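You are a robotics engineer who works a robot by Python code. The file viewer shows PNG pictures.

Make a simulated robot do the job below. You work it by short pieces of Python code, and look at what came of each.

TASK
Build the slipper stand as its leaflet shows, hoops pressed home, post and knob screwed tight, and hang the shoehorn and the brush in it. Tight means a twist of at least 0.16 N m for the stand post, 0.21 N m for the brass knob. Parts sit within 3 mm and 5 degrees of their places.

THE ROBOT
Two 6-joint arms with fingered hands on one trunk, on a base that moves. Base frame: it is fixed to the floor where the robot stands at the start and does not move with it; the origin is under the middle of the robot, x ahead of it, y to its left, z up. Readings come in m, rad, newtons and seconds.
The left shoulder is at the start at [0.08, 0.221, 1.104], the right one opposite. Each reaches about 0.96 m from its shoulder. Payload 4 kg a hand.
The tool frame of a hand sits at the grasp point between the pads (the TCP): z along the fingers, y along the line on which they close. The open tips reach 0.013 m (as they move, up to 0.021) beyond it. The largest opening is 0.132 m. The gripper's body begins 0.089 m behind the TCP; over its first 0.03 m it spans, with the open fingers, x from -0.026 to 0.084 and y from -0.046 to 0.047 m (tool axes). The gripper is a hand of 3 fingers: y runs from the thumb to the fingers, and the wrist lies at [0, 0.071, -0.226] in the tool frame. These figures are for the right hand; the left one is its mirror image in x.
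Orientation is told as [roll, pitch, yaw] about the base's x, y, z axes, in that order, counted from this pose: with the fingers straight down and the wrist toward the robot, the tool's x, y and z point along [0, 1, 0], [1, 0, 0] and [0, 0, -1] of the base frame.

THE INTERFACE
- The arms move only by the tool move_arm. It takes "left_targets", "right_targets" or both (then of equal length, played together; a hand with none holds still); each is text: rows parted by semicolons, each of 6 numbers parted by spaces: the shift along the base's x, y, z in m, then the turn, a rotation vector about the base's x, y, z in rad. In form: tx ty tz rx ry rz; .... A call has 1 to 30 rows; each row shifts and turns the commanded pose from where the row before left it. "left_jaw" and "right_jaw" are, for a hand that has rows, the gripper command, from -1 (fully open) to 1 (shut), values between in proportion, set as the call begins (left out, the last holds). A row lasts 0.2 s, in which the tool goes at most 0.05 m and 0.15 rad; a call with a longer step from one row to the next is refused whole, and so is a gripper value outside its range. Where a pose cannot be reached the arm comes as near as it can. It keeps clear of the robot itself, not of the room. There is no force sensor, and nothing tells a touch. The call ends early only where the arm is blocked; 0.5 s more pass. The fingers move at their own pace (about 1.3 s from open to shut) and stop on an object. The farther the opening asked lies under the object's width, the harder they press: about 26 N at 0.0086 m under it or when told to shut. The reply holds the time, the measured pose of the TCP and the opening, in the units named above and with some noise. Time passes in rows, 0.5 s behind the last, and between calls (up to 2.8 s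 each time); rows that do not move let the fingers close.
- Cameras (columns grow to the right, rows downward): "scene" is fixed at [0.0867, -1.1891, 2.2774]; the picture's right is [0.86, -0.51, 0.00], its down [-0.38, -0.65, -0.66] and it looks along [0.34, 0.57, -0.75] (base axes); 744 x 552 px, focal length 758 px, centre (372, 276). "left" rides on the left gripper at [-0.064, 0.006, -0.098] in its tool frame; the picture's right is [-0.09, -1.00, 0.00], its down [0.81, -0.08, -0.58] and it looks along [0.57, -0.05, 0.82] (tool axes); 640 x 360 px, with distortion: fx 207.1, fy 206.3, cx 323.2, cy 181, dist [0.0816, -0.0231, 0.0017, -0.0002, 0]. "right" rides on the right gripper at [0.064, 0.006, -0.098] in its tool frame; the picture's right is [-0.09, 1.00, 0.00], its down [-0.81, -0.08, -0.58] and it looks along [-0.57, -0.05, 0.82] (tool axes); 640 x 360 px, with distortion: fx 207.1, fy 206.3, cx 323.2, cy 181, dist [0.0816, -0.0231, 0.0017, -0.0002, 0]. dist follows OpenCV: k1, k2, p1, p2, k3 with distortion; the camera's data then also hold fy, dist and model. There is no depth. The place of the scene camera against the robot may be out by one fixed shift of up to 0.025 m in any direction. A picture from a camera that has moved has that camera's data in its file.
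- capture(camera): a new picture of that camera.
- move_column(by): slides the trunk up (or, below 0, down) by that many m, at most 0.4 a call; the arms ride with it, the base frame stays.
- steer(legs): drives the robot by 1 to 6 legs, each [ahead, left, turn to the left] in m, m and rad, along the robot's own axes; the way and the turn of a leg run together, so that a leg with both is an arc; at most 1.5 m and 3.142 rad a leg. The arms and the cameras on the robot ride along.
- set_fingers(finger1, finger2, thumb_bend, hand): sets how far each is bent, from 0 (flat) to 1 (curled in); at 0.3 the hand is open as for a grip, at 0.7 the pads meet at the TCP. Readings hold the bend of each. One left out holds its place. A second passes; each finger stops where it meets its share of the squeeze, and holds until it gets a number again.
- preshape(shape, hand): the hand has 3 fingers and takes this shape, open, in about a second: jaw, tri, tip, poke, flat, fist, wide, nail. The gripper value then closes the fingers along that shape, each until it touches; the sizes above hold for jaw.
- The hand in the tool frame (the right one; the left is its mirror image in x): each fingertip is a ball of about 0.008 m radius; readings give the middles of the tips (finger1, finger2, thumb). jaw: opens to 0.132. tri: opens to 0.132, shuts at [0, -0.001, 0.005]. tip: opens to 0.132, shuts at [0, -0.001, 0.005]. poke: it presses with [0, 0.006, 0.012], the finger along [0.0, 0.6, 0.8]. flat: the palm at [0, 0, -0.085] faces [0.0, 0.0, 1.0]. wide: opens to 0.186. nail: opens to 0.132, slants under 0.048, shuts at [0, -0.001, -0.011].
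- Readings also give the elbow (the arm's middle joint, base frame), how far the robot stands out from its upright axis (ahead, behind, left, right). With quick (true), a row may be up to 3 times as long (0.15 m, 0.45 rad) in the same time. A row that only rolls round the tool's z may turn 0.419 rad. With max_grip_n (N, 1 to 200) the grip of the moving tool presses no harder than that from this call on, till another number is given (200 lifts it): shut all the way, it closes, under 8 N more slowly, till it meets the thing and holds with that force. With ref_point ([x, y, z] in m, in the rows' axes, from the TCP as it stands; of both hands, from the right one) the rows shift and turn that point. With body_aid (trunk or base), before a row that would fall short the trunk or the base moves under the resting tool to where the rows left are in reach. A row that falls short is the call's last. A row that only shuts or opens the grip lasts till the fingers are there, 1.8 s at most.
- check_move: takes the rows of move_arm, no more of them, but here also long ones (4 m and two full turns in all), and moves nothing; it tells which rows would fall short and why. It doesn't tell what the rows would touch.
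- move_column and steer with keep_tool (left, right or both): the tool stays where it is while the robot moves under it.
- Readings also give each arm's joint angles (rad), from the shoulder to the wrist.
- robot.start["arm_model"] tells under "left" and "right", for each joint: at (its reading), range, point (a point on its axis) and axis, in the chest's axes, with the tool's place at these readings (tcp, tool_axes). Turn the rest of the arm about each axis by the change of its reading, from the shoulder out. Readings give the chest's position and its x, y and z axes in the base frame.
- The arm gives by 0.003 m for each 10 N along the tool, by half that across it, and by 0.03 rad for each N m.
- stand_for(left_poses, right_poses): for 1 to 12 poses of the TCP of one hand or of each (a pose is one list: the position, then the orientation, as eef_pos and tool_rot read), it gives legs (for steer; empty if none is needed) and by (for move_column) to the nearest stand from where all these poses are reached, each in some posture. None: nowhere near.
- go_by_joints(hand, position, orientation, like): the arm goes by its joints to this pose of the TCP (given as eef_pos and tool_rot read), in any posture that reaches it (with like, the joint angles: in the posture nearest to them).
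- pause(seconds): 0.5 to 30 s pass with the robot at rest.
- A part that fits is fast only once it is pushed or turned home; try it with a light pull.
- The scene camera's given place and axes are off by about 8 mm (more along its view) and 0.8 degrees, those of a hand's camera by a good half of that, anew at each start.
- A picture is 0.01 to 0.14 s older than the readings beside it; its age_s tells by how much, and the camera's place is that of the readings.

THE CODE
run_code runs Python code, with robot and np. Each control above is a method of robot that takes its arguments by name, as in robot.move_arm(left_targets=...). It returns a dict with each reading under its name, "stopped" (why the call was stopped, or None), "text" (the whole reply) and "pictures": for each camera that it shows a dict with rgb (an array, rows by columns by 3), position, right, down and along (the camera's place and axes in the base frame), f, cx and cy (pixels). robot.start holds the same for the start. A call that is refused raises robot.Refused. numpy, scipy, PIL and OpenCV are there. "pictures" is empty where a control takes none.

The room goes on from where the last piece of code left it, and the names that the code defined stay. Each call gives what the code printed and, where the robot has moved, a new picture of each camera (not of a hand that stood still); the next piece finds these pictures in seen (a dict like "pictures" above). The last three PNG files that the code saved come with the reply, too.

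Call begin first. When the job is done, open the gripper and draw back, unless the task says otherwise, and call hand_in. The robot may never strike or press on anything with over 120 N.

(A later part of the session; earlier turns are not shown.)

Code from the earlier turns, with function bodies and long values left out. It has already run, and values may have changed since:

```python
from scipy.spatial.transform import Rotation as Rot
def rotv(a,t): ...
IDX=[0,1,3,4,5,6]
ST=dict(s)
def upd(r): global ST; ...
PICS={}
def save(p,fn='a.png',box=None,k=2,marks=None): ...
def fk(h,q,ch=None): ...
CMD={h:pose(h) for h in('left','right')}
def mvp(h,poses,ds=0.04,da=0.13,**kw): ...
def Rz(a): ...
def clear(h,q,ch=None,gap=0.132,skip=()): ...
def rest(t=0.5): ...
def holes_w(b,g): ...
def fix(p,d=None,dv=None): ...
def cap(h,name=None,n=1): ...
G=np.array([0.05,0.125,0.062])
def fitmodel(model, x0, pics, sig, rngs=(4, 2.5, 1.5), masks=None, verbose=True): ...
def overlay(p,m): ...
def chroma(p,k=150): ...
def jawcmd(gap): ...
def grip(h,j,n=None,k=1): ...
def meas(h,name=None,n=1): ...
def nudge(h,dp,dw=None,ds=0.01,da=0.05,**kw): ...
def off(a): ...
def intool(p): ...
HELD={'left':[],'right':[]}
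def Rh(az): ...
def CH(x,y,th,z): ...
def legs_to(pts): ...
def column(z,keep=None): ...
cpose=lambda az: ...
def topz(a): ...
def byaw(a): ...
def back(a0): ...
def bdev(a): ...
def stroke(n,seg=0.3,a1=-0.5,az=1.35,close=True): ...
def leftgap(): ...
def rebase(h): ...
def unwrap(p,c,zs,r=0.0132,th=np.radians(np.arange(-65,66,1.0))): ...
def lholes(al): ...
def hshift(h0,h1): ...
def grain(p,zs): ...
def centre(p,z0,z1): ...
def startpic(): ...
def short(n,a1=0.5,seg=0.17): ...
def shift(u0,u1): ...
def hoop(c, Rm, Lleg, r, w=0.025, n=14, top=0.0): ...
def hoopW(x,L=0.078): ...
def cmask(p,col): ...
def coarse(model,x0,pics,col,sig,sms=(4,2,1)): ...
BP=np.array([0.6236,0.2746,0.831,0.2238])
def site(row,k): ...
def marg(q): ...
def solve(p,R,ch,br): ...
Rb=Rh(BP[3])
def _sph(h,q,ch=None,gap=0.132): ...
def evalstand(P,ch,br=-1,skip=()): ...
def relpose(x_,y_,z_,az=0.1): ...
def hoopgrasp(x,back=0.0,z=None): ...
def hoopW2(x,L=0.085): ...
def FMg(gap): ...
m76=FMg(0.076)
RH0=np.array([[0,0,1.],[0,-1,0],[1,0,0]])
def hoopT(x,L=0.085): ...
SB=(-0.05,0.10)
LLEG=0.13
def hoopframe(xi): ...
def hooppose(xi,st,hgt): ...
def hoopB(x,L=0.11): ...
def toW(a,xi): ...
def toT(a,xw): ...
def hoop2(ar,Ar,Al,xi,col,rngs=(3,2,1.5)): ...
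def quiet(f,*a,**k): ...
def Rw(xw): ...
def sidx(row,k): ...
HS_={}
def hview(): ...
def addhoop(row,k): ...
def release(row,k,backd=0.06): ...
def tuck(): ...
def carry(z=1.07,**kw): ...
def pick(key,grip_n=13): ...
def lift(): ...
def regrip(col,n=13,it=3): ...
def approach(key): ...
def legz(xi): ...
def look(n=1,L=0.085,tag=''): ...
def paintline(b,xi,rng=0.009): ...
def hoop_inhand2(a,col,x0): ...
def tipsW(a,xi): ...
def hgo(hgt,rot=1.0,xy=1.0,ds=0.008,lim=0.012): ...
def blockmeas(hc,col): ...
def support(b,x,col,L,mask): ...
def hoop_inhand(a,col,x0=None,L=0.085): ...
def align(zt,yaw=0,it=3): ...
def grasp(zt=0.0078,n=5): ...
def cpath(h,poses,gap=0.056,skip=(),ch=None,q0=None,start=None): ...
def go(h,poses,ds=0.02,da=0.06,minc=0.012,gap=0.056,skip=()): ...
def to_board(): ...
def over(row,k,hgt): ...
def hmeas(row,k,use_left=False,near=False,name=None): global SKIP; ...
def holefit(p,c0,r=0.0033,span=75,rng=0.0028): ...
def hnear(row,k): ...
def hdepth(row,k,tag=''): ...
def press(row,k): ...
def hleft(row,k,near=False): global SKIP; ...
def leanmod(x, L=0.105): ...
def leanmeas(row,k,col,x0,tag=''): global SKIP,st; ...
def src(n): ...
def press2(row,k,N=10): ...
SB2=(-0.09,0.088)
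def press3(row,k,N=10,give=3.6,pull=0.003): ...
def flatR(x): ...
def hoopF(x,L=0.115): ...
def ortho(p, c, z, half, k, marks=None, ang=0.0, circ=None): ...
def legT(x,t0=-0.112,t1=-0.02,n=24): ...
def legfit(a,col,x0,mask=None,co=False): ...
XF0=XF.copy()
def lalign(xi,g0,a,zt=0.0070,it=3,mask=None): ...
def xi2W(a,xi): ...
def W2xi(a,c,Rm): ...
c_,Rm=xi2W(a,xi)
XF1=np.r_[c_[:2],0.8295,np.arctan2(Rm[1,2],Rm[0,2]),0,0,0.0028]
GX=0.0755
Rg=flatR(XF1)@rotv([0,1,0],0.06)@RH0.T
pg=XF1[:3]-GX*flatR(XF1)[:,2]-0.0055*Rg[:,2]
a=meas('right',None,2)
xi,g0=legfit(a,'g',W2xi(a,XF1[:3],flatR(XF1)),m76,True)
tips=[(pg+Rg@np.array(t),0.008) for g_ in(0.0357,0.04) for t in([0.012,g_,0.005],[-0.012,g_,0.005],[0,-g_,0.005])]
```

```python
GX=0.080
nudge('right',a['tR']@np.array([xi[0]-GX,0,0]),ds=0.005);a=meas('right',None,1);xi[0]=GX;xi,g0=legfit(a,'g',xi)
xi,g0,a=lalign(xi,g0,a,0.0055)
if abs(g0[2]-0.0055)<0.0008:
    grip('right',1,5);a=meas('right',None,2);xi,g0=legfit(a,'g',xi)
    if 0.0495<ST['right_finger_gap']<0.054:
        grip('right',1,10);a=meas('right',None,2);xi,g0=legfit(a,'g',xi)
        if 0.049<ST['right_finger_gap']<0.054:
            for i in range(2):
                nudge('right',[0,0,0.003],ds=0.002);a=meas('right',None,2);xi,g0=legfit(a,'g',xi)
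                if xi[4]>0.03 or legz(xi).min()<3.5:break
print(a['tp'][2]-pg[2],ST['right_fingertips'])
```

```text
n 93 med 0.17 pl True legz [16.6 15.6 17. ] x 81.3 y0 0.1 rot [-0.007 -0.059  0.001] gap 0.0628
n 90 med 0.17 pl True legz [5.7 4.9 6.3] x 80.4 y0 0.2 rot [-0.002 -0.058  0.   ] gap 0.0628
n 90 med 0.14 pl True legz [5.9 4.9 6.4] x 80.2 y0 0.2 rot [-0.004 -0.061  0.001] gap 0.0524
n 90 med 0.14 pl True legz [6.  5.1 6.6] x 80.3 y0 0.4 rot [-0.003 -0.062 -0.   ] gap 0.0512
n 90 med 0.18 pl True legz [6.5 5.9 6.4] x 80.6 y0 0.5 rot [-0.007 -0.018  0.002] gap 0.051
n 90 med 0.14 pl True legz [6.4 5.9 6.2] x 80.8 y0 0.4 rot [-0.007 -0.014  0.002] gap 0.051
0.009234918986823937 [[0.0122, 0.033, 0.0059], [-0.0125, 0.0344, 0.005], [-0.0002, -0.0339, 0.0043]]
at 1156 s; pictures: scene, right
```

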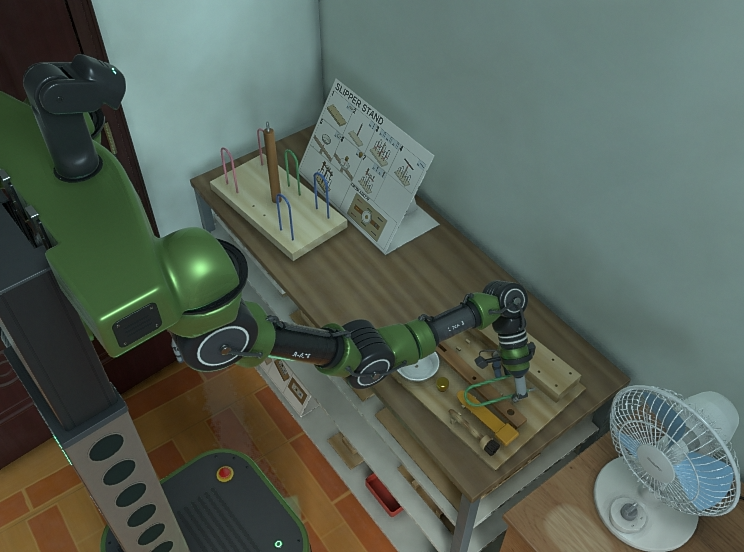

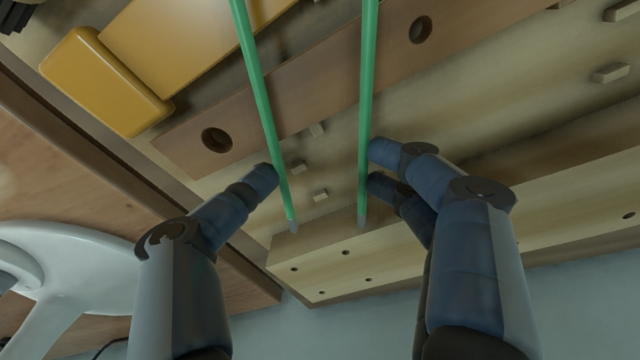

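```python
nudge('right',[0,0,0.003],ds=0.002);a=meas('right',None,2);xi,g0=legfit(a,'g',xi)
upd(robot.pause(seconds=4));a=meas('right',None,2);xi,g0=legfit(a,'g',xi)
HELD['right']=[((x_,sy*0.025,0.006),0.005) for sy in(1,-1) for x_ in(-0.047,0.04,0.08)]+[((0.105,0,0.006),0.005)]
print(ST['right_joint angles'])
q1=solve(*relpose(0.66,-0.22,1.05,0.0),None,-1);print(q1)
p,R=CMD['right'];q0=solve(p+[0,0,0.09],R,None,-1);print(q0)
for t in np.linspace(0,1,11):
    q=q0+(q1-q0)*t;pp,RR,_=fk('right',q);print(round(t,1),pp.round(3),'g in tool',(RR.T@[0,0,-1]).round(2),clear('right',q,None,0.056,('hoops',)))
```

```text
n 90 med 0.18 pl True legz [6.4 6.  6.4] x 80.8 y0 0.5 rot [-0.003 -0.015  0.002] gap 0.051
n 90 med 0.22 pl True legz [6.4 5.9 6.3] x 80.9 y0 0.4 rot [-0.007 -0.017  0.   ] gap 0.051
[0.169, 0.667, 0.0, 0.906, -0.689, -1.667, -1.361]
[ 0.1968 -0.0538  0.      1.8696  1.3783 -0.9192  0.3097]
[ 0.1668  0.6716  0.      1.1556 -0.7285 -1.8638 -1.5306]
0.0 [ 0.819 -0.543  0.935] g in tool [ 0.06 -0.    1.  ] (0.075, 'held', 'tray')
0.1 [ 0.837 -0.504  0.91 ] g in tool [ 0.19 -0.22  0.96] (0.036, 'held', 'tray')
0.2 [ 0.851 -0.462  0.9  ] g in tool [ 0.26 -0.45  0.86] (0.015, 'held', 'tray')
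0.3 [ 0.859 -0.423  0.903] g in tool [ 0.25 -0.67  0.7 ] (0.014, 'held', 'tray')
0.4 [ 0.862 -0.39   0.918] g in tool [ 0.16 -0.84  0.52] (0.032, 'h2', 'tray')
0.5 [ 0.86  -0.367  0.942] g in tool [-0.02 -0.94  0.33] (0.044, 'h4', 'tray')
0.6 [ 0.853 -0.354  0.969] g in tool [-0.26 -0.95  0.16] (0.064, 'h4', 'tray')
0.7 [ 0.841 -0.351  0.995] g in tool [-0.52 -0.85  0.04] (0.091, 'h4', 'tray')
0.8 [ 0.825 -0.356  1.019] g in tool [-0.76 -0.64 -0.03] (0.119, 'held', 'tray')
0.9 [ 0.806 -0.365  1.037] g in tool [-0.94 -0.35 -0.04] (0.136, 'held', 'tray')
1.0 [ 0.785 -0.375  1.05 ] g in tool [-1. -0.  0.] (0.146, 'h10', 'tray')
at 1161 s; pictures: scene
```

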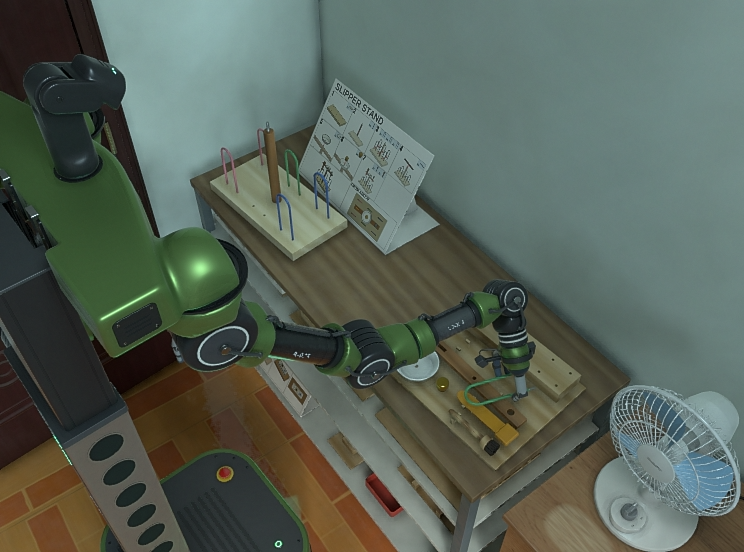

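```python
def chkgrip():
    global xi,g0,a
    a=cap('right',None,1);xi,g0=legfit(a,'g',xi);z=legz(xi)
    if z.min()<4.3 or z.max()>8.3 or not 0.049<ST['right_finger_gap']<0.054: raise Exception('grip changing')
nudge('right',[0,0,0.09],ds=0.012);chkgrip()
P_=[]
for t in np.linspace(0,1,21)[1:]:
    q=q0+(q1-q0)*t;pp,RR,_=fk('right',q);P_.append((np.r_[pp[:2],max(pp[2],0.935+0.05*t)],RR))
print(cpath('right',P_,0.056,('hoops',)))
for i in range(0,20,5):
    go('right',P_[i:i+5],0.02,0.08,skip=('hoops',));chkgrip()
```

```text
n 88 med 0.16 pl True legz [6.4 6.  6.3] x 81.0 y0 0.3 rot [-0.005 -0.013  0.002] gap 0.051
{'ok': True, 'clear': (0.06, 'h4', 'tray'), 'marg': 0.15, 'dq': 0.04, 'q': array([ 0.2 , -0.05,  0.  ,  1.87,  1.38, -0.92,  0.31])}
n 90 med 0.17 pl True legz [6.7 6.4 6.7] x 80.6 y0 0.2 rot [-0.003 -0.014 -0.   ] gap 0.051
n 90 med 0.08 pl True legz [7.  6.5 7.2] x 80.2 y0 0.2 rot [-0.003 -0.032 -0.003] gap 0.0509
n 89 med 0.05 pl True legz [7.1 6.1 7.4] x 80.3 y0 0.2 rot [-0.008 -0.054 -0.004] gap 0.0507
n 89 med 0.06 pl True legz [7.2 5.9 7.1] x 80.5 y0 0.3 rot [-0.013 -0.051 -0.003] gap 0.0507
at 1175 s; pictures: scene, right
```

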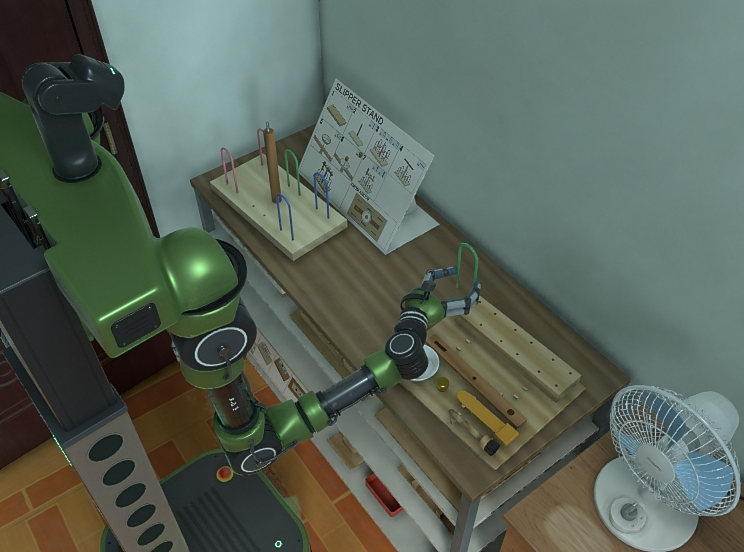

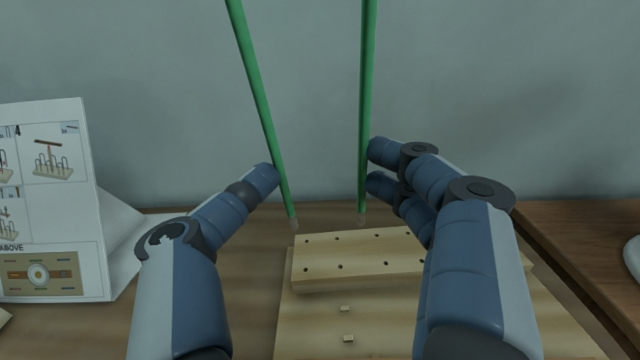

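```python
HS_.update(xi=xi,col='g');row,k=-1,0
for SBx in (SB,SB2):
  for cz in (1.24,1.2,1.16):
    ch=CH(SBx[0],SBx[1],0.18,cz)
    o=[]
    for hgt in (0.17,0.02,-0.012):
        q=solve(*over(row,k,hgt),ch,-1);o.append(None if q is None else (q[IDX].round(2).tolist(),clear('right',q,ch,0.06)))
    print(SBx,cz,*o,sep='\n   ')
```

```text
(-0.05, 0.1)
   1.24
   ([-0.52, 0.13, 2.13, 0.35, -0.76, 1.34], (0.044, 'held', 'post'))
   ([-0.52, -0.01, 1.83, 0.71, -0.37, 0.92], (0.017, 'held', 'board'))
   ([-0.52, -0.02, 1.74, 0.9, -0.3, 0.72], (-0.015, 'held', 'board'))
(-0.05, 0.1)
   1.2
   ([-0.52, 0.2, 2.18, 0.31, -0.87, 1.39], (0.044, 'held', 'post'))
   ([-0.52, 0.01, 1.92, 0.55, -0.46, 1.09], (0.017, 'held', 'board'))
   ([-0.52, -0.01, 1.85, 0.67, -0.39, 0.96], (-0.015, 'held', 'board'))
(-0.05, 0.1)
   1.16
   ([-0.52, 0.28, 2.22, 0.29, -0.99, 1.44], (0.044, 'held', 'post'))
   ([-0.52, 0.04, 2.01, 0.45, -0.57, 1.21], (0.017, 'held', 'board'))
   ([-0.52, 0.02, 1.94, 0.53, -0.48, 1.12], (-0.015, 'held', 'board'))
(-0.09, 0.088)
   1.24
   ([-0.48, 0.22, 2.0, 0.42, -0.74, 1.28], (0.044, 'held', 'post'))
   ([-0.48, 0.09, 1.71, 0.82, -0.38, 0.82], (0.017, 'held', 'board'))
   ([-0.48, 0.08, 1.62, 1.01, -0.33, 0.61], (-0.015, 'held', 'board'))
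(-0.09, 0.088)
   1.2
   ([-0.48, 0.28, 2.05, 0.38, -0.84, 1.34], (0.044, 'held', 'post'))
   ([-0.48, 0.11, 1.8, 0.65, -0.47, 1.0], (0.017, 'held', 'board'))
   ([-0.48, 0.09, 1.73, 0.78, -0.4, 0.86], (-0.015, 'held', 'board'))
(-0.09, 0.088)
   1.16
   ([-0.48, 0.36, 2.09, 0.34, -0.95, 1.39], (0.044, 'held', 'post'))
   ([-0.48, 0.14, 1.89, 0.54, -0.56, 1.13], (0.017, 'held', 'board'))
   ([-0.48, 0.12, 1.82, 0.62, -0.49, 1.03], (-0.015, 'held', 'board'))
at 1175 s; pictures: none, as the robot has not moved
```

```python
go('right',[relpose(0.645,-0.2,1.05,0.04)],0.015,0.05,skip=('hoops',))
column(1.20,'right');chkgrip();print(CMD['right'][0],ST['right_joint angles'])
legs_to([SB2]);chkgrip();HS_['xi']=xi
pa=[(over(row,k,0.175)[0]-0.01*Rb[:,2],over(row,k,0.175)[1]),over(row,k,0.12),over(row,k,0.03)]
print(CMD['right'][0],cpath('right',pa))
```

```text
n 89 med 0.07 pl True legz [7.3 5.9 7.2] x 80.4 y0 0.2 rot [-0.015 -0.053 -0.002] gap 0.0507
[ 0.7673 -0.3578  1.0492] [0.175, 0.12, 0.0, 2.258, 1.058, -1.138, 0.92]
base [-0.0861, 0.0949, 0.179] [0.663, 0.29, 0.293, 0.348]
n 90 med 0.11 pl True legz [7.3 6.3 7.6] x 80.1 y0 0.1 rot [-0.007 -0.053 -0.001] gap 0.051
[0.5828 0.007  1.0498] {'ok': True, 'clear': (0.028, 'held', 'board'), 'marg': 0.06, 'dq': 0.05, 'q': array([-0.48,  0.11,  0.  ,  1.85,  0.59, -0.5 ,  1.06])}
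at 1183 s; pictures: scene, right, left
```

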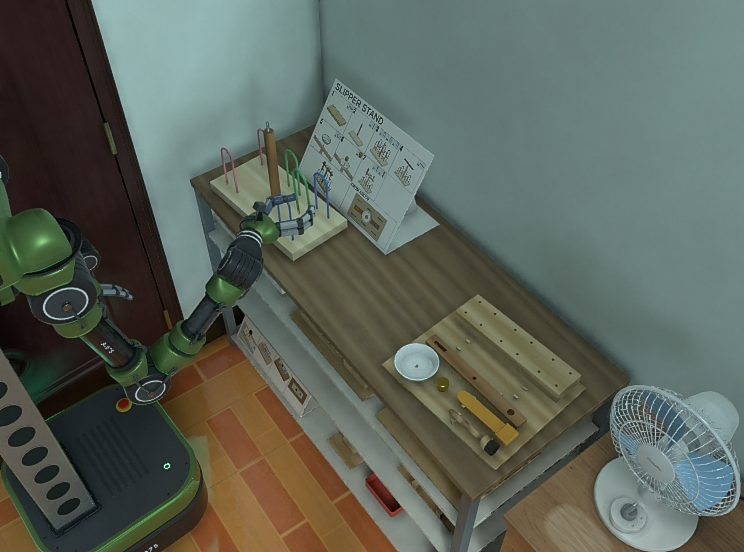

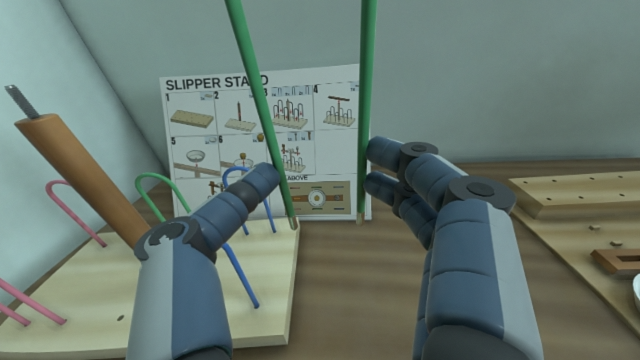

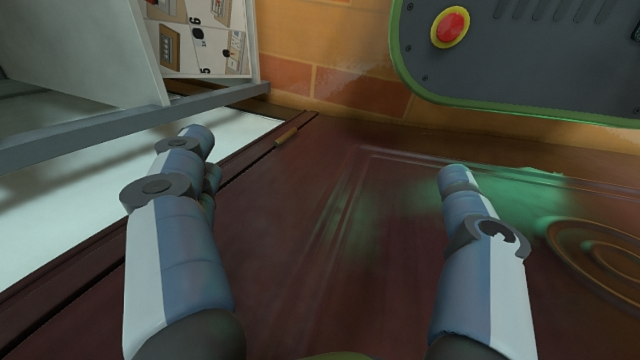

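```python
def lnear(row,k,holes=True):
    global xi,g0
    ar=meas('right',None,2);xi,g0=legfit(ar,'g',xi);HS_['xi']=xi;Ar=fix(ar);xw=toW(ar,xi);tip=xw[:3]-LLEG*Rw(xw)[:,2]
    js=sorted(sidx(row,k));Hh=holes_w(BP,G);hs=[holefit(Ar,Hh[j]) for j in js] if holes else [Hh[j] for j in js]
    if any(h_ is None for h_ in hs) or abs(np.linalg.norm(hs[0]-hs[1])-0.05)>0.0012: print('holes?',hs);hs=[Hh[j] for j in js]
    st=(hs[0]+hs[1])/2;dv=hs[0]-hs[1];yaw=np.arctan2(-dv[0],dv[1]);ar['mp']=ar['tp']
    e=Rz(BP[3]).T@(tip-st);w=Rot.from_matrix(Rz(0.5*(yaw+BP[3]))@Rw(xw).T).as_rotvec()
    print('near tip',np.round(e*1000,1),'rot',np.round(-Rz(BP[3]).T@w*1000,0),'holes',((st-site(row,k))[:2]*1000).round(1),round(yaw,3),'off',off(ar)[0])
    HS_.update(xw=xw,Ar=Ar,Al=None,ar=ar,tip=tip,st=st,w=w,e=e);return e,w
go('right',pa);mvp('right',[over(row,k,0.016)],0.007)
lnear(row,k);hgo(0.008,0.8,0.8);lnear(row,k);hview()
```

```text
n 84 med 0.11 pl True legz [7.6 6.7 8. ] x 79.8 y0 0.0 rot [-0.005 -0.055 -0.001] gap 0.0508
near tip [-0.1 -1.5 16.3] rot [-3. -4.  4.] holes [0.1 0.3] 0.224 off [-0.2 -1.3  0.6]
n 83 med 0.10 pl True legz [7.8 6.6 7.9] x 79.8 y0 -0.0 rot [-0.011 -0.055 -0.001] gap 0.0508
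near tip [ 1.1 -0.8  6.9] rot [-2. -4. -2.] holes [0. 1.] 0.224 off [ 0.8 -0.8 -0.4]
at 1191 s; pictures: scene, right, a.png
```

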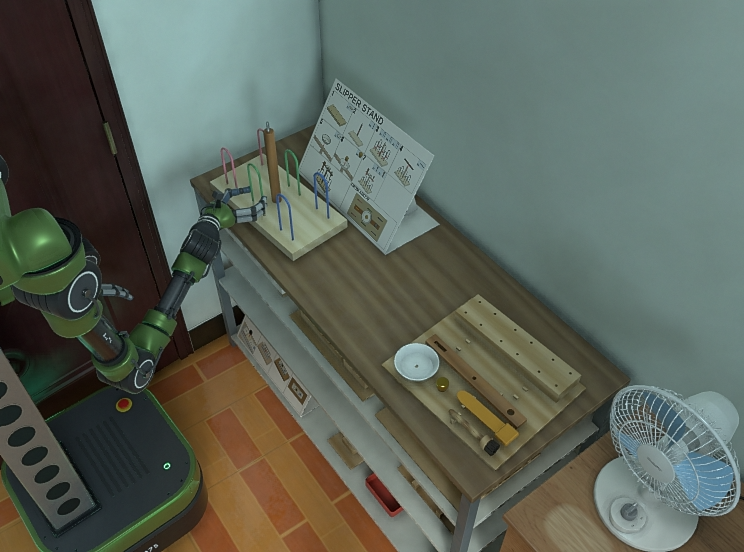

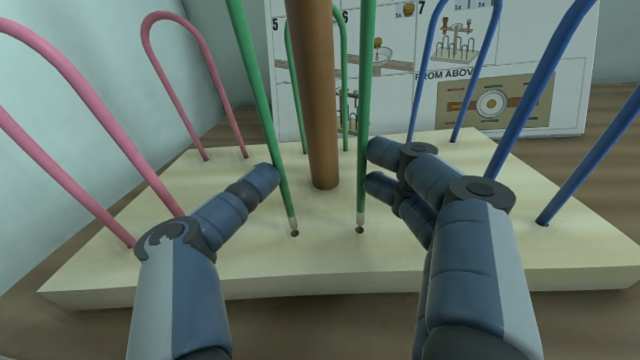

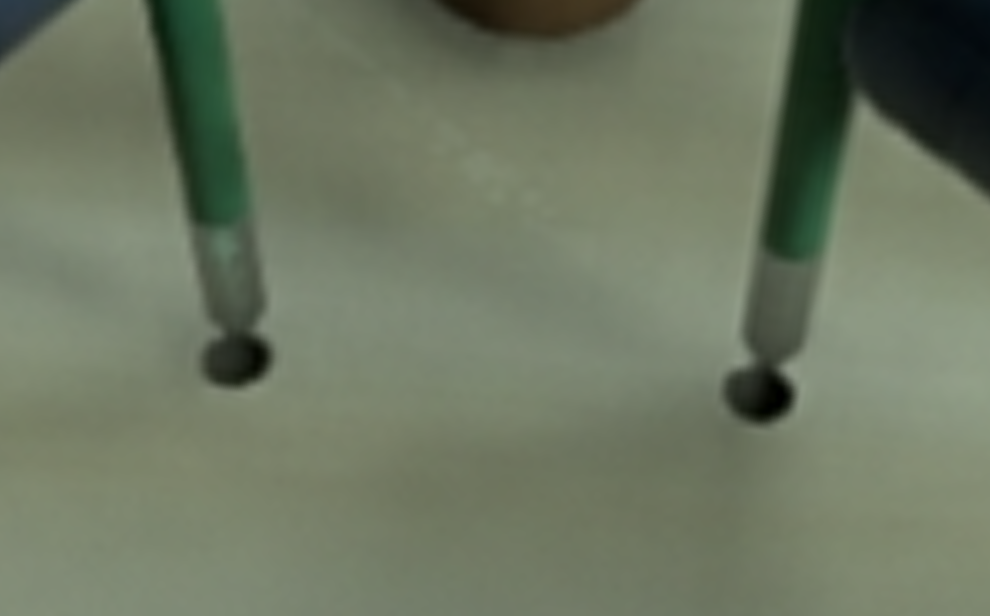

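```python
hgo(0.0025,0.5,0.6);e,w=lnear(row,k)
if np.linalg.norm(e[:2])<0.001:
    hgo(-0.005,0.5,0.6,0.002);lnear(row,k,False)
hview()
```

```text
n 82 med 0.11 pl True legz [7.7 6.6 7.9] x 80.0 y0 0.0 rot [-0.008 -0.053 -0.002] gap 0.0508
near tip [-0.5  0.4  2.5] rot [3. 7. 1.] holes [-0.6  0.2] 0.222 off [-0.5 -1.1 -0.5]
n 86 med 0.11 pl True legz [7.9 6.6 7.8] x 79.9 y0 -0.1 rot [-0.014 -0.054  0.   ] gap 0.0507
near tip [ 0.1  0.2 -4.3] rot [-0.  1. -4.] holes [0. 0.] 0.224 off [ 0.2 -1.4  0.3]
at 1194 s; pictures: scene, right, a.png
```

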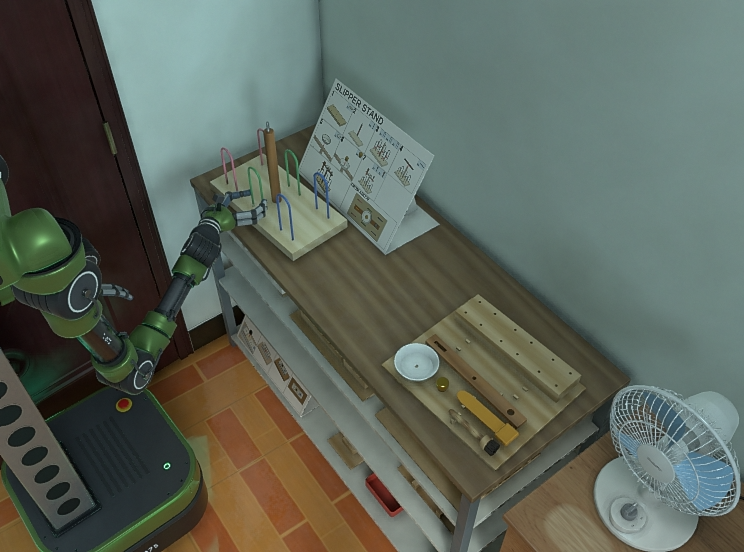

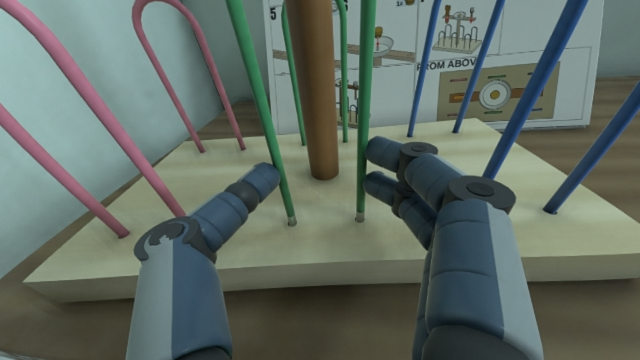

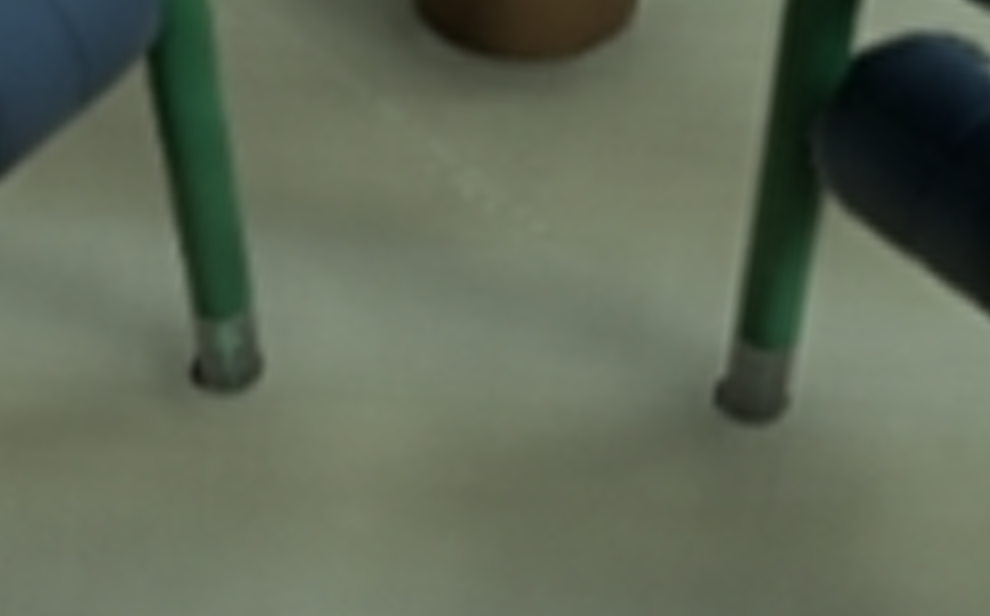

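```python
nudge('right',[0,0,-0.0095],ds=0.0025);a=meas('right');print(off(a),a['tp'],ST['right_finger_gap'])
if abs(off(a)[0][2])<2.5:
    grip('right',jawcmd(0.058));grip('right',jawcmd(0.068))
    rebase('right');nudge('right',[0,0,0.035],ds=0.012)
    xw=np.r_[site(row,k)[:2],0.9445,BP[3],0,0,0.0027]
    p,R=hooppose(np.array([0.0165,0,0.007,0,0,0,0.0027]),site(row,k),-0.0165)
    mvp('right',[(p,R)],0.012,0.03)
    a=meas('right',None,2);HS_['xi']=toT(a,xw);look(2,tag='open')
    save(a,k=2,marks=overlay(intool(a),hoopT(HS_['xi'])))
```

```text
(array([ 1.3, -2.1, -1.2]), array([-5.4, -1.5,  5.2])) [0.5572 0.2584 0.8658] 0.0506
open t 1200.6 legz [11.7 13.6 12.7] x,y [15.3 -1.3] rot [ 0.029  0.04  -0.007] gap 0.0675
at 1201 s; pictures: scene, right, a.png
```

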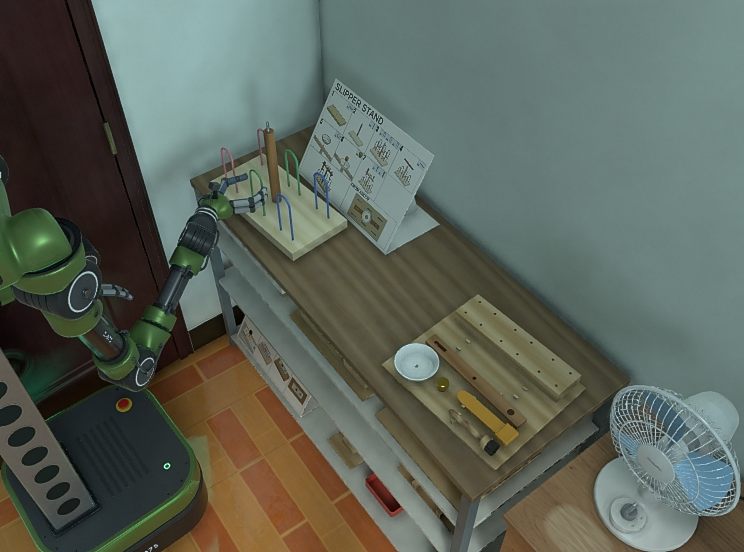

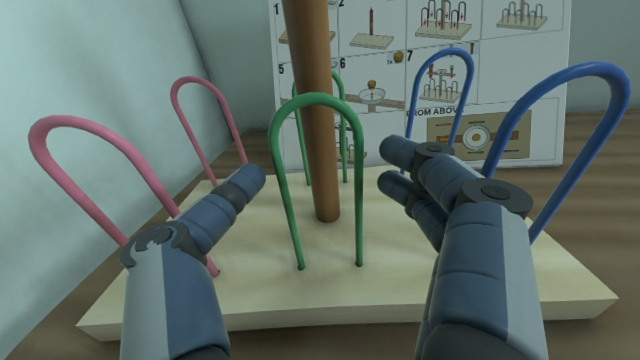

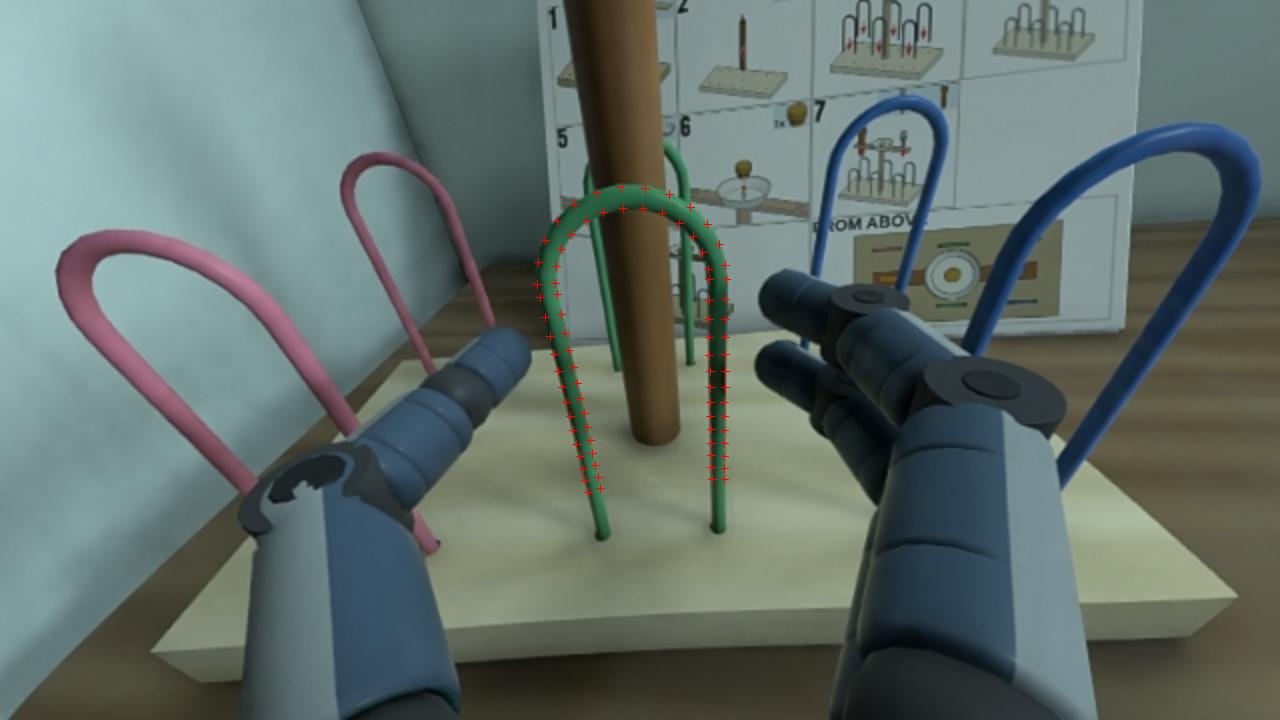

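```python
grip('right',jawcmd(0.064));align(0.0062,0.0,it=4)
grip('right',1,5);rest();look(2,tag='grip');hdepth(row,k,'regrip')
for i in range(3):
    lean=HS_['xi'][4]
    if abs(lean)<0.012:break
    nudge('right',-np.clip(lean*0.11,-0.004,0.004)*CMD['right'][1][:,2],ds=0.002);hdepth(row,k,'upright')
z=legz(HS_['xi'])
if z.min()>4 and z.max()<8.2: press3(row,k)
hview()
```

```text
open t 1201.9 legz [11.7 13.6 12.6] x,y [15.3 -1.3] rot [ 0.028  0.04  -0.007] gap 0.0644
open t 1203.0 legz [6.3 7.  6. ] x,y [16.2  0.9] rot [ 0.004  0.042 -0.007] gap 0.0644
grip t 1204.7 legz [5.9 7.2 6.2] x,y [16.3  0.5] rot [ 0.016  0.042 -0.01 ] gap 0.0527
regrip tip [ -0.1  -1.3 -17.2] legz [5.8 7.5 6.4] x 16.2 rot [ 0.022  0.044 -0.01 ] off [-0.4 -1.9  0.7]
upright tip [ -0.3   0.  -16.8] legz [6.  7.  6.7] x 16.2 rot [ 0.016  0.014 -0.011] off [-0.3 -0.6  1.1]
upright tip [ -0.3  -0.5 -17. ] legz [5.9 7.2 7. ] x 16.1 rot [ 0.024  0.008 -0.009] off [ 0.6 -1.2  1.1]
seat tip [  0.3  -0.5 -16.9] legz [6.1 7.2 7.1] x 16.1 rot [ 0.02   0.003 -0.012] off [ 0.6 -1.3  1.2]
press tip [  0.3  -0.4 -16.5] legz [6.  7.1 7.1] x 16.6 rot [ 0.021 -0.002 -0.011] off [-0.2 -1.3  2.4]
press tip [  0.3   0.4 -17. ] legz [6.5 7.4 7.2] x 17.0 rot [ 0.017  0.011 -0.008] off [ 0.6 -0.7  2.7]
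press tip [ -0.2  -0.1 -16.6] legz [7.  7.9 7.7] x 17.7 rot [ 0.015  0.01  -0.007] off [-0.4 -1.5  3.8]
relax tip [ -0.6   0.4 -16.6] legz [6.7 7.7 7.5] x 17.5 rot [ 0.018  0.008 -0.008] off [-0.9 -0.8  1. ]
pull tip [ -0.1   0.6 -15.9] legz [6.9 7.4 7.3] x 16.5 rot [ 0.009  0.004 -0.007] off [-0.3 -0.5 -0.2]
back tip [ -0.2  -0.1 -16.5] legz [7.  7.5 7.4] x 17.3 rot [ 0.01   0.007 -0.008] off [-0.5 -1.4  1.8]
at 1216 s; pictures: scene, right, a.png
```

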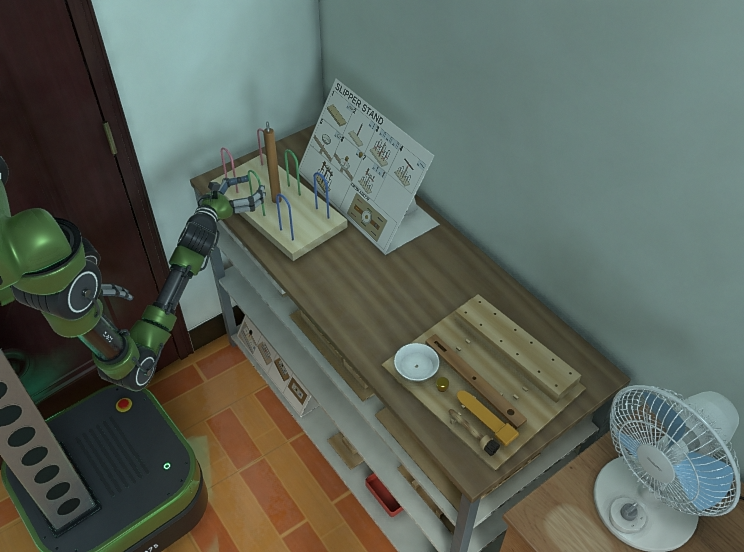

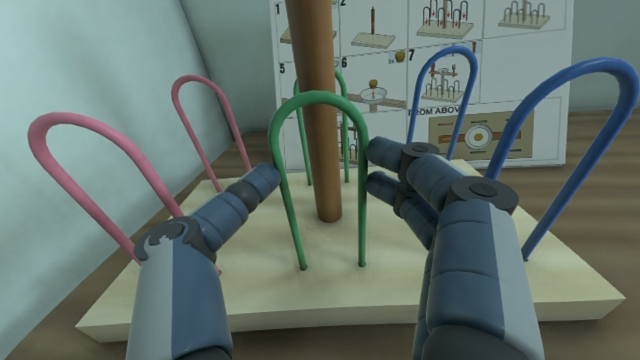

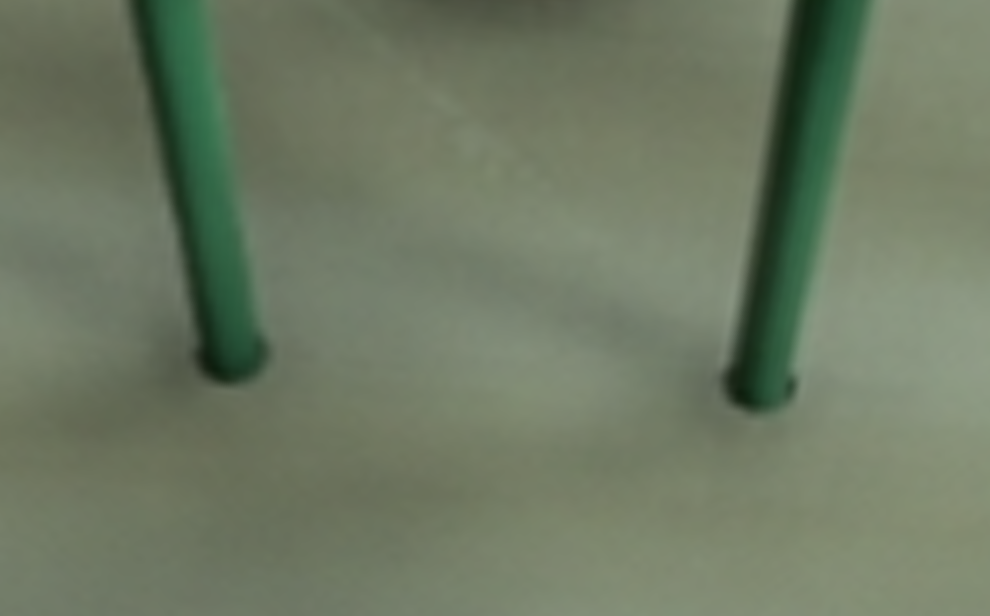

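```python
nudge('right',[0,0,0.0045],ds=0.001);hdepth(row,k,'pull');nudge('right',[0,0,0.002],ds=0.001);hdepth(row,k,'pull')
nudge('right',[0,0,-0.0045],ds=0.001);hdepth(row,k,'back')
release(row,k,0.03)
A0=meas('right','pre_press',4);save(A0,k=2)
```

```text
pull tip [ -0.8   0.  -16.5] legz [7.3 7.8 7.8] x 15.6 rot [ 0.01   0.004 -0.008] off [-1.1 -1.2 -0.9]
pull tip [ -0.5   0.9 -16.8] legz [7.4 7.9 7.9] x 14.6 rot [ 0.01   0.003 -0.009] off [-0.8 -0.2 -2.2]
back tip [ -0.2  -0.  -17.3] legz [7.5 8.  7.7] x 15.4 rot [ 0.007  0.01  -0.008] off [-0.6 -1.1  1. ]
standing [ 0.0008 -0.0005  0.9439] [ 0.2366  0.0013 -0.0017]
at 1224 s; pictures: scene, right, a.png
```

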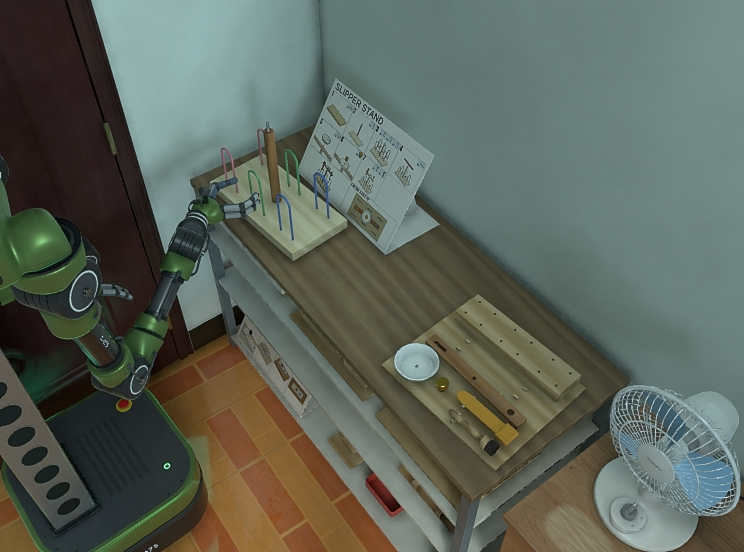

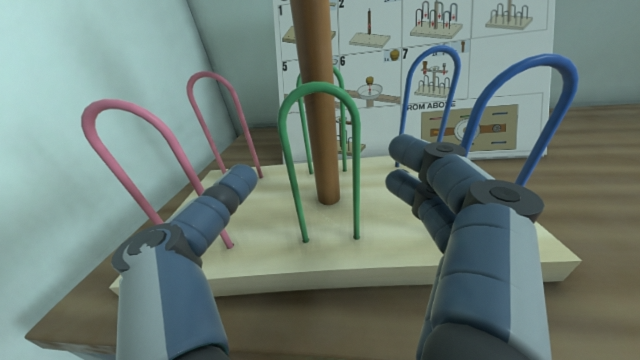

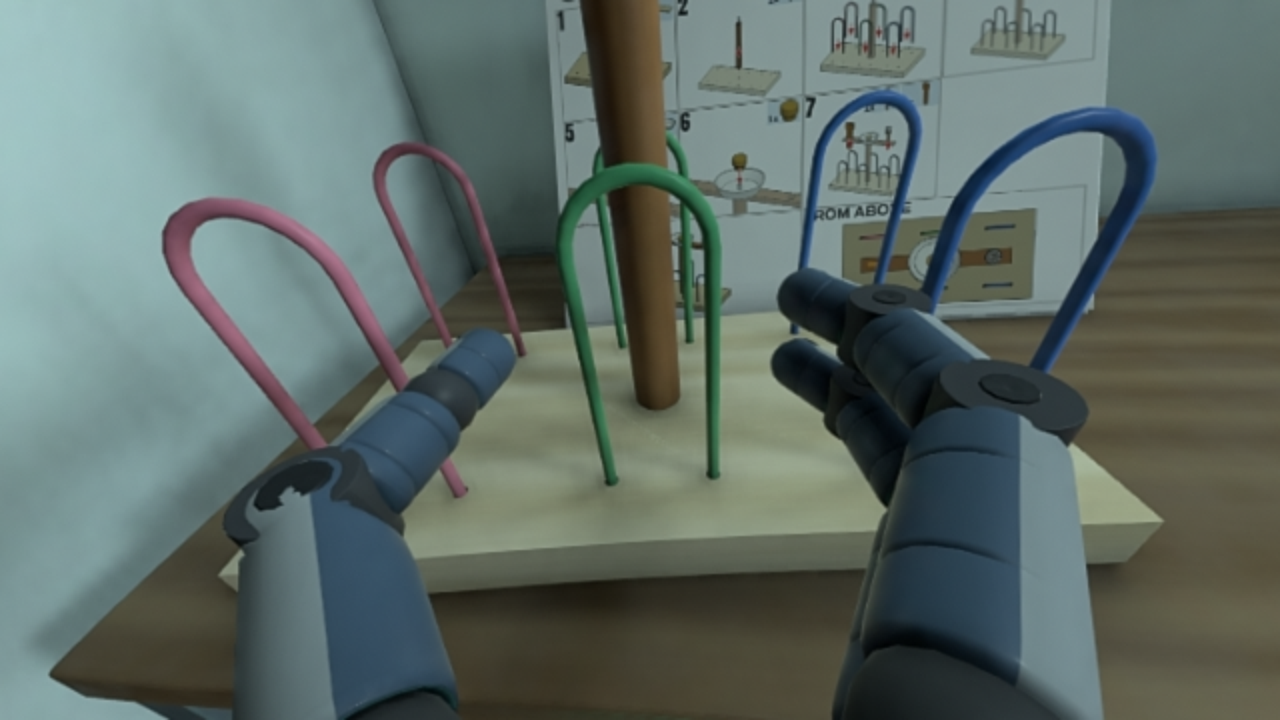

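```python
Pret=(CMD['right'][0].copy(),CMD['right'][1].copy())
def crownpress(row,k,give=0.006):
    R=Rh(BP[3]);c=site(row,k)+[0,0,0.972];p=c-R@np.array([-0.020,0.0135,-0.0005])
    go('right',[(p+[0,0,0.02],R)],0.02,minc=0.003,gap=0.0)
    a=meas('right');o0=off(a)[0][2];nudge('right',(p+[0,0,0.02]-a['mp'])*[1,1,0]);z0=None
    nudge('right',[0,0,p[2]+0.003-a['mp'][2]],ds=0.005)
    for i in range(8):
        nudge('right',[0,0,-0.002],ds=0.001);a=meas('right');o=off(a)[0][2];print(i,'z',round((a['mp'][2]-p[2])*1000,1),'give',round(o-o0,1))
        if o-o0>give*1000:break
    nudge('right',[0,0,0.03],ds=0.008);return a
p,R=CMD['right'];go('right',[(p+[0,0,0.085],R)],0.025,gap=0.078);grip('right',0.95,10)
a=crownpress(-1,0);save(a,'b.png',k=1.5)
p,R=CMD['right'];mvp('right',[(Pret[0]+[0,0,0.085],Pret[1])],0.02);grip('right',jawcmd(0.078));go('right',[Pret],0.02,gap=0.078,minc=0.005)
A1=meas('right','post_press',4)
def hoopz(a,row,k,col):
    x0=np.r_[site(row,k)[:2],0.9445,BP[3],0,0,0.0027];pf=fix(a)
    x=fitmodel(lambda x:hoopW(x,0.09),x0,[chroma(pf)],[0.0005,0.0005,0.004,0.01,0.003,0.003,0.0003],rngs=(3,2,1.5),masks=[m76],verbose=False);return round(x[2],4)
for A_ in (A0,A1): print([hoopz(A_,r_,k_,c_) for r_ in(-1,1) for k_,c_ in((1,'p'),(0,'g'),(-1,'b'))])
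```

```text
0 z 0.2 give -0.8
1 z -0.9 give 0.1
2 z -2.2 give 0.8
3 z -3.2 give 1.8
4 z -4.7 give 2.3
5 z -4.1 give 4.9
6 z -4.0 give 7.0
[np.float64(0.945), np.float64(0.9451), np.float64(0.9456), np.float64(0.9455), np.float64(0.9453), np.float64(0.9455)]
[np.float64(0.9437), np.float64(0.9431), np.float64(0.9438), np.float64(0.9441), np.float64(0.9439), np.float64(0.9438)]
at 1247 s; pictures: scene, b.png
```

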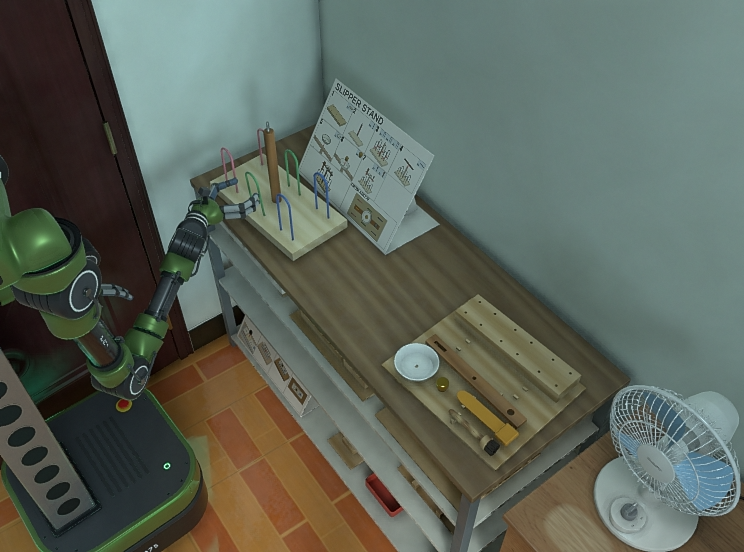

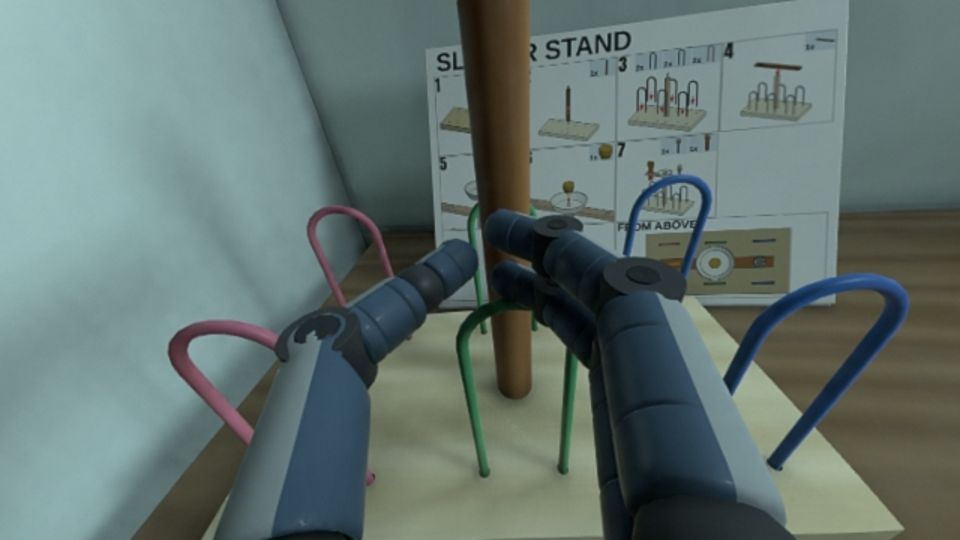

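```python
def hoopfit(a,row,k,col,mask=None):
    x0=np.r_[site(row,k)[:2],0.9445,BP[3],0,0,0.0027];pf=fix(a);mod=lambda x:hoopW(x,0.105);sg=[0.006,0.004,0.004,0.03,0.06,0.02,0.0003]
    x=coarse(mod,x0,[pf],col,sg,(3,1.5))
    x=fitmodel(mod,x,[chroma(pf)],sg,rngs=(2,1.5),masks=[m76 if mask is None else mask],verbose=False)
    return np.r_[Rz(BP[3]).T@(x[:3]-site(row,k)),x[3]-BP[3],x[4:6]].round(4)
for A_ in (A0,A1): print(hoopfit(A_,-1,0,'g'))
save(np.vstack([np.asarray(A0['rgb']),np.asarray(A1['rgb'])]),k=1.6)
```

```text
[ 0.0016  0.0002  0.9451 -0.0054  0.0033 -0.0029]
[-0.0084  0.0001  0.9431 -0.0055 -0.0629 -0.0005]
at 1247 s; pictures: a.png
```

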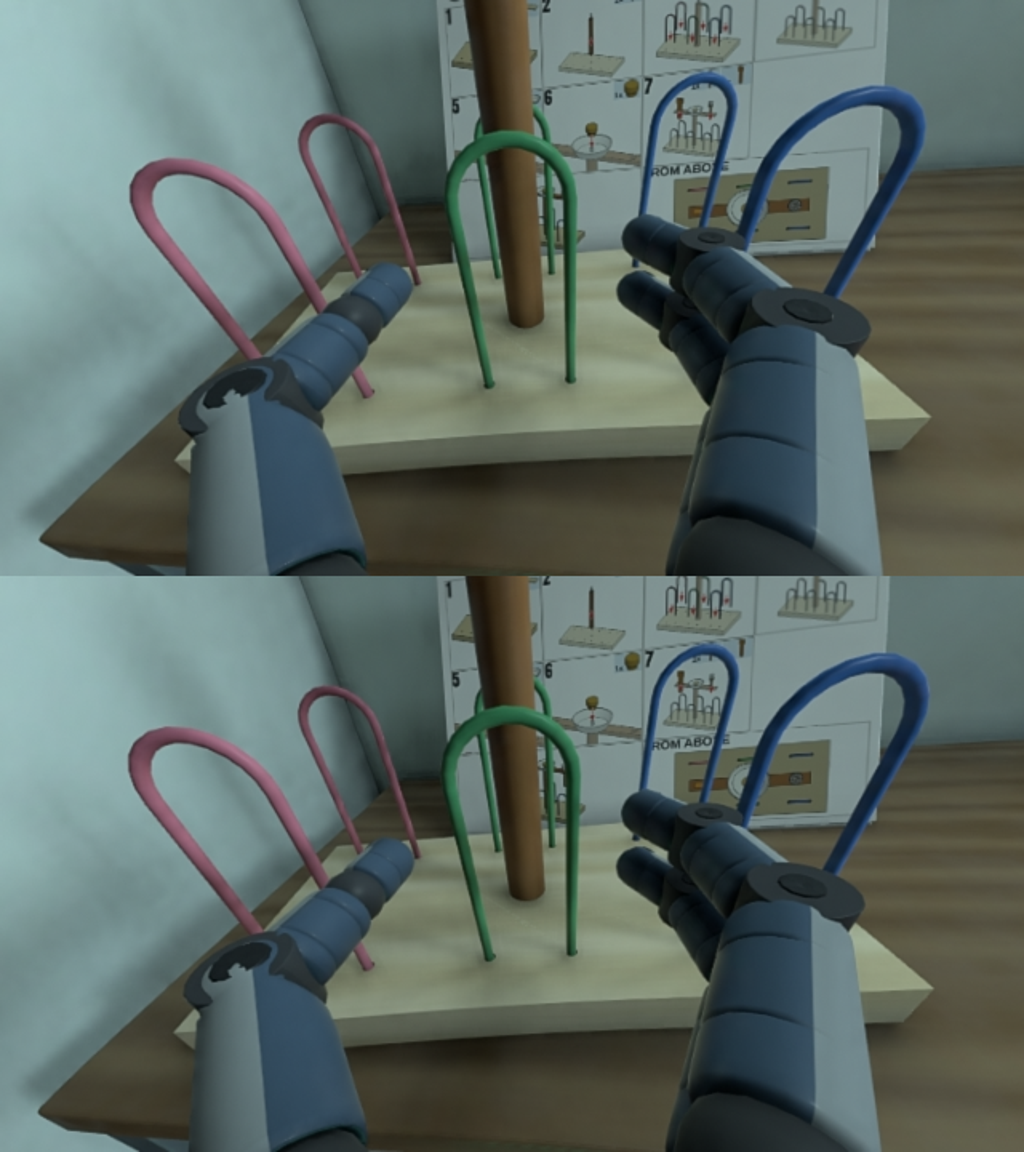

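```python
for r_ in(-1,1):
    for k_,c_ in((1,'p'),(-1,'b')): print(r_,k_,hoopfit(A1,r_,k_,c_))
row,k=-1,0
xw=np.r_[(site(row,k)-0.0084*Rb[:,2])[:2],0.9440,BP[3],-0.063,0,0.0027]
p,R=hooppose(np.array([0.0165,0,0.008,0,0,0,0.0027]),site(row,k)-0.0084*Rb[:,2],-0.017)
rebase('right');grip('right',jawcmd(0.066));mvp('right',[(p,R)],0.01,0.03)
a=meas('right',None,2);HS_['xi']=toT(a,xw);look(2,tag='open')
align(0.0062,0.0,it=4)
grip('right',1,5);rest();look(2,tag='grip');hdepth(row,k,'regrip')
for i in range(4):
    lean=HS_['xi'][4]
    if abs(lean)<0.01:break
    nudge('right',-np.clip(lean*0.11,-0.003,0.003)*CMD['right'][1][:,2],ds=0.002);hdepth(row,k,'upright')
```

```text
-1 1 [-0.0021 -0.0016  0.944  -0.0292  0.0072 -0.006 ]
-1 -1 [-0.0013  0.0007  0.944   0.0348  0.0051 -0.0008]
1 1 [ 0.001   0.0008  0.9441 -0.0013 -0.0255  0.0151]
1 -1 [ 0.0015 -0.0006  0.9436 -0.0139  0.0022  0.0005]
open t 1250.3 legz [ 9.3  9.8 11.3] x,y [15.7 -1.3] rot [ 0.025 -0.066  0.002] gap 0.0655
open t 1250.8 legz [ 9.3 10.  11.5] x,y [15.6 -1.3] rot [ 0.028 -0.064  0.001] gap 0.0655
open t 1252.1 legz [5.4 5.5 7.1] x,y [15.9  0.2] rot [ 0.018 -0.067  0.003] gap 0.0655
grip t 1253.8 legz [5.2 5.3 6.8] x,y [15.8  0.6] rot [ 0.017 -0.066  0.004] gap 0.0524
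regrip tip [  1.    0.2 -17.6] legz [5.1 5.3 6.9] x 15.8 rot [ 0.019 -0.066  0.003] off [ 0.5 -0.9  0.8]
upright tip [ -0.5   0.1 -18.1] legz [5.2 5.6 6.4] x 15.7 rot [ 0.016 -0.037  0.   ] off [-0.5 -0.6  0.5]
upright tip [  0.6  -0.6 -15.6] legz [5.1 5.9 6.3] x 15.8 rot [ 0.019 -0.018 -0.   ] off [-0.1 -1.1  3.1]
upright tip [  0.   -0.4 -17.7] legz [5.1 6.2 6. ] x 15.7 rot [0.02  0.011 0.002] off [ 0.6 -0.9  1. ]
upright tip [ -0.4   0.6 -16.5] legz [5.2 6.1 6.2] x 16.2 rot [ 0.018 -0.001  0.   ] off [-0.3  0.1  1.8]
at 1259 s; pictures: scene, right
```

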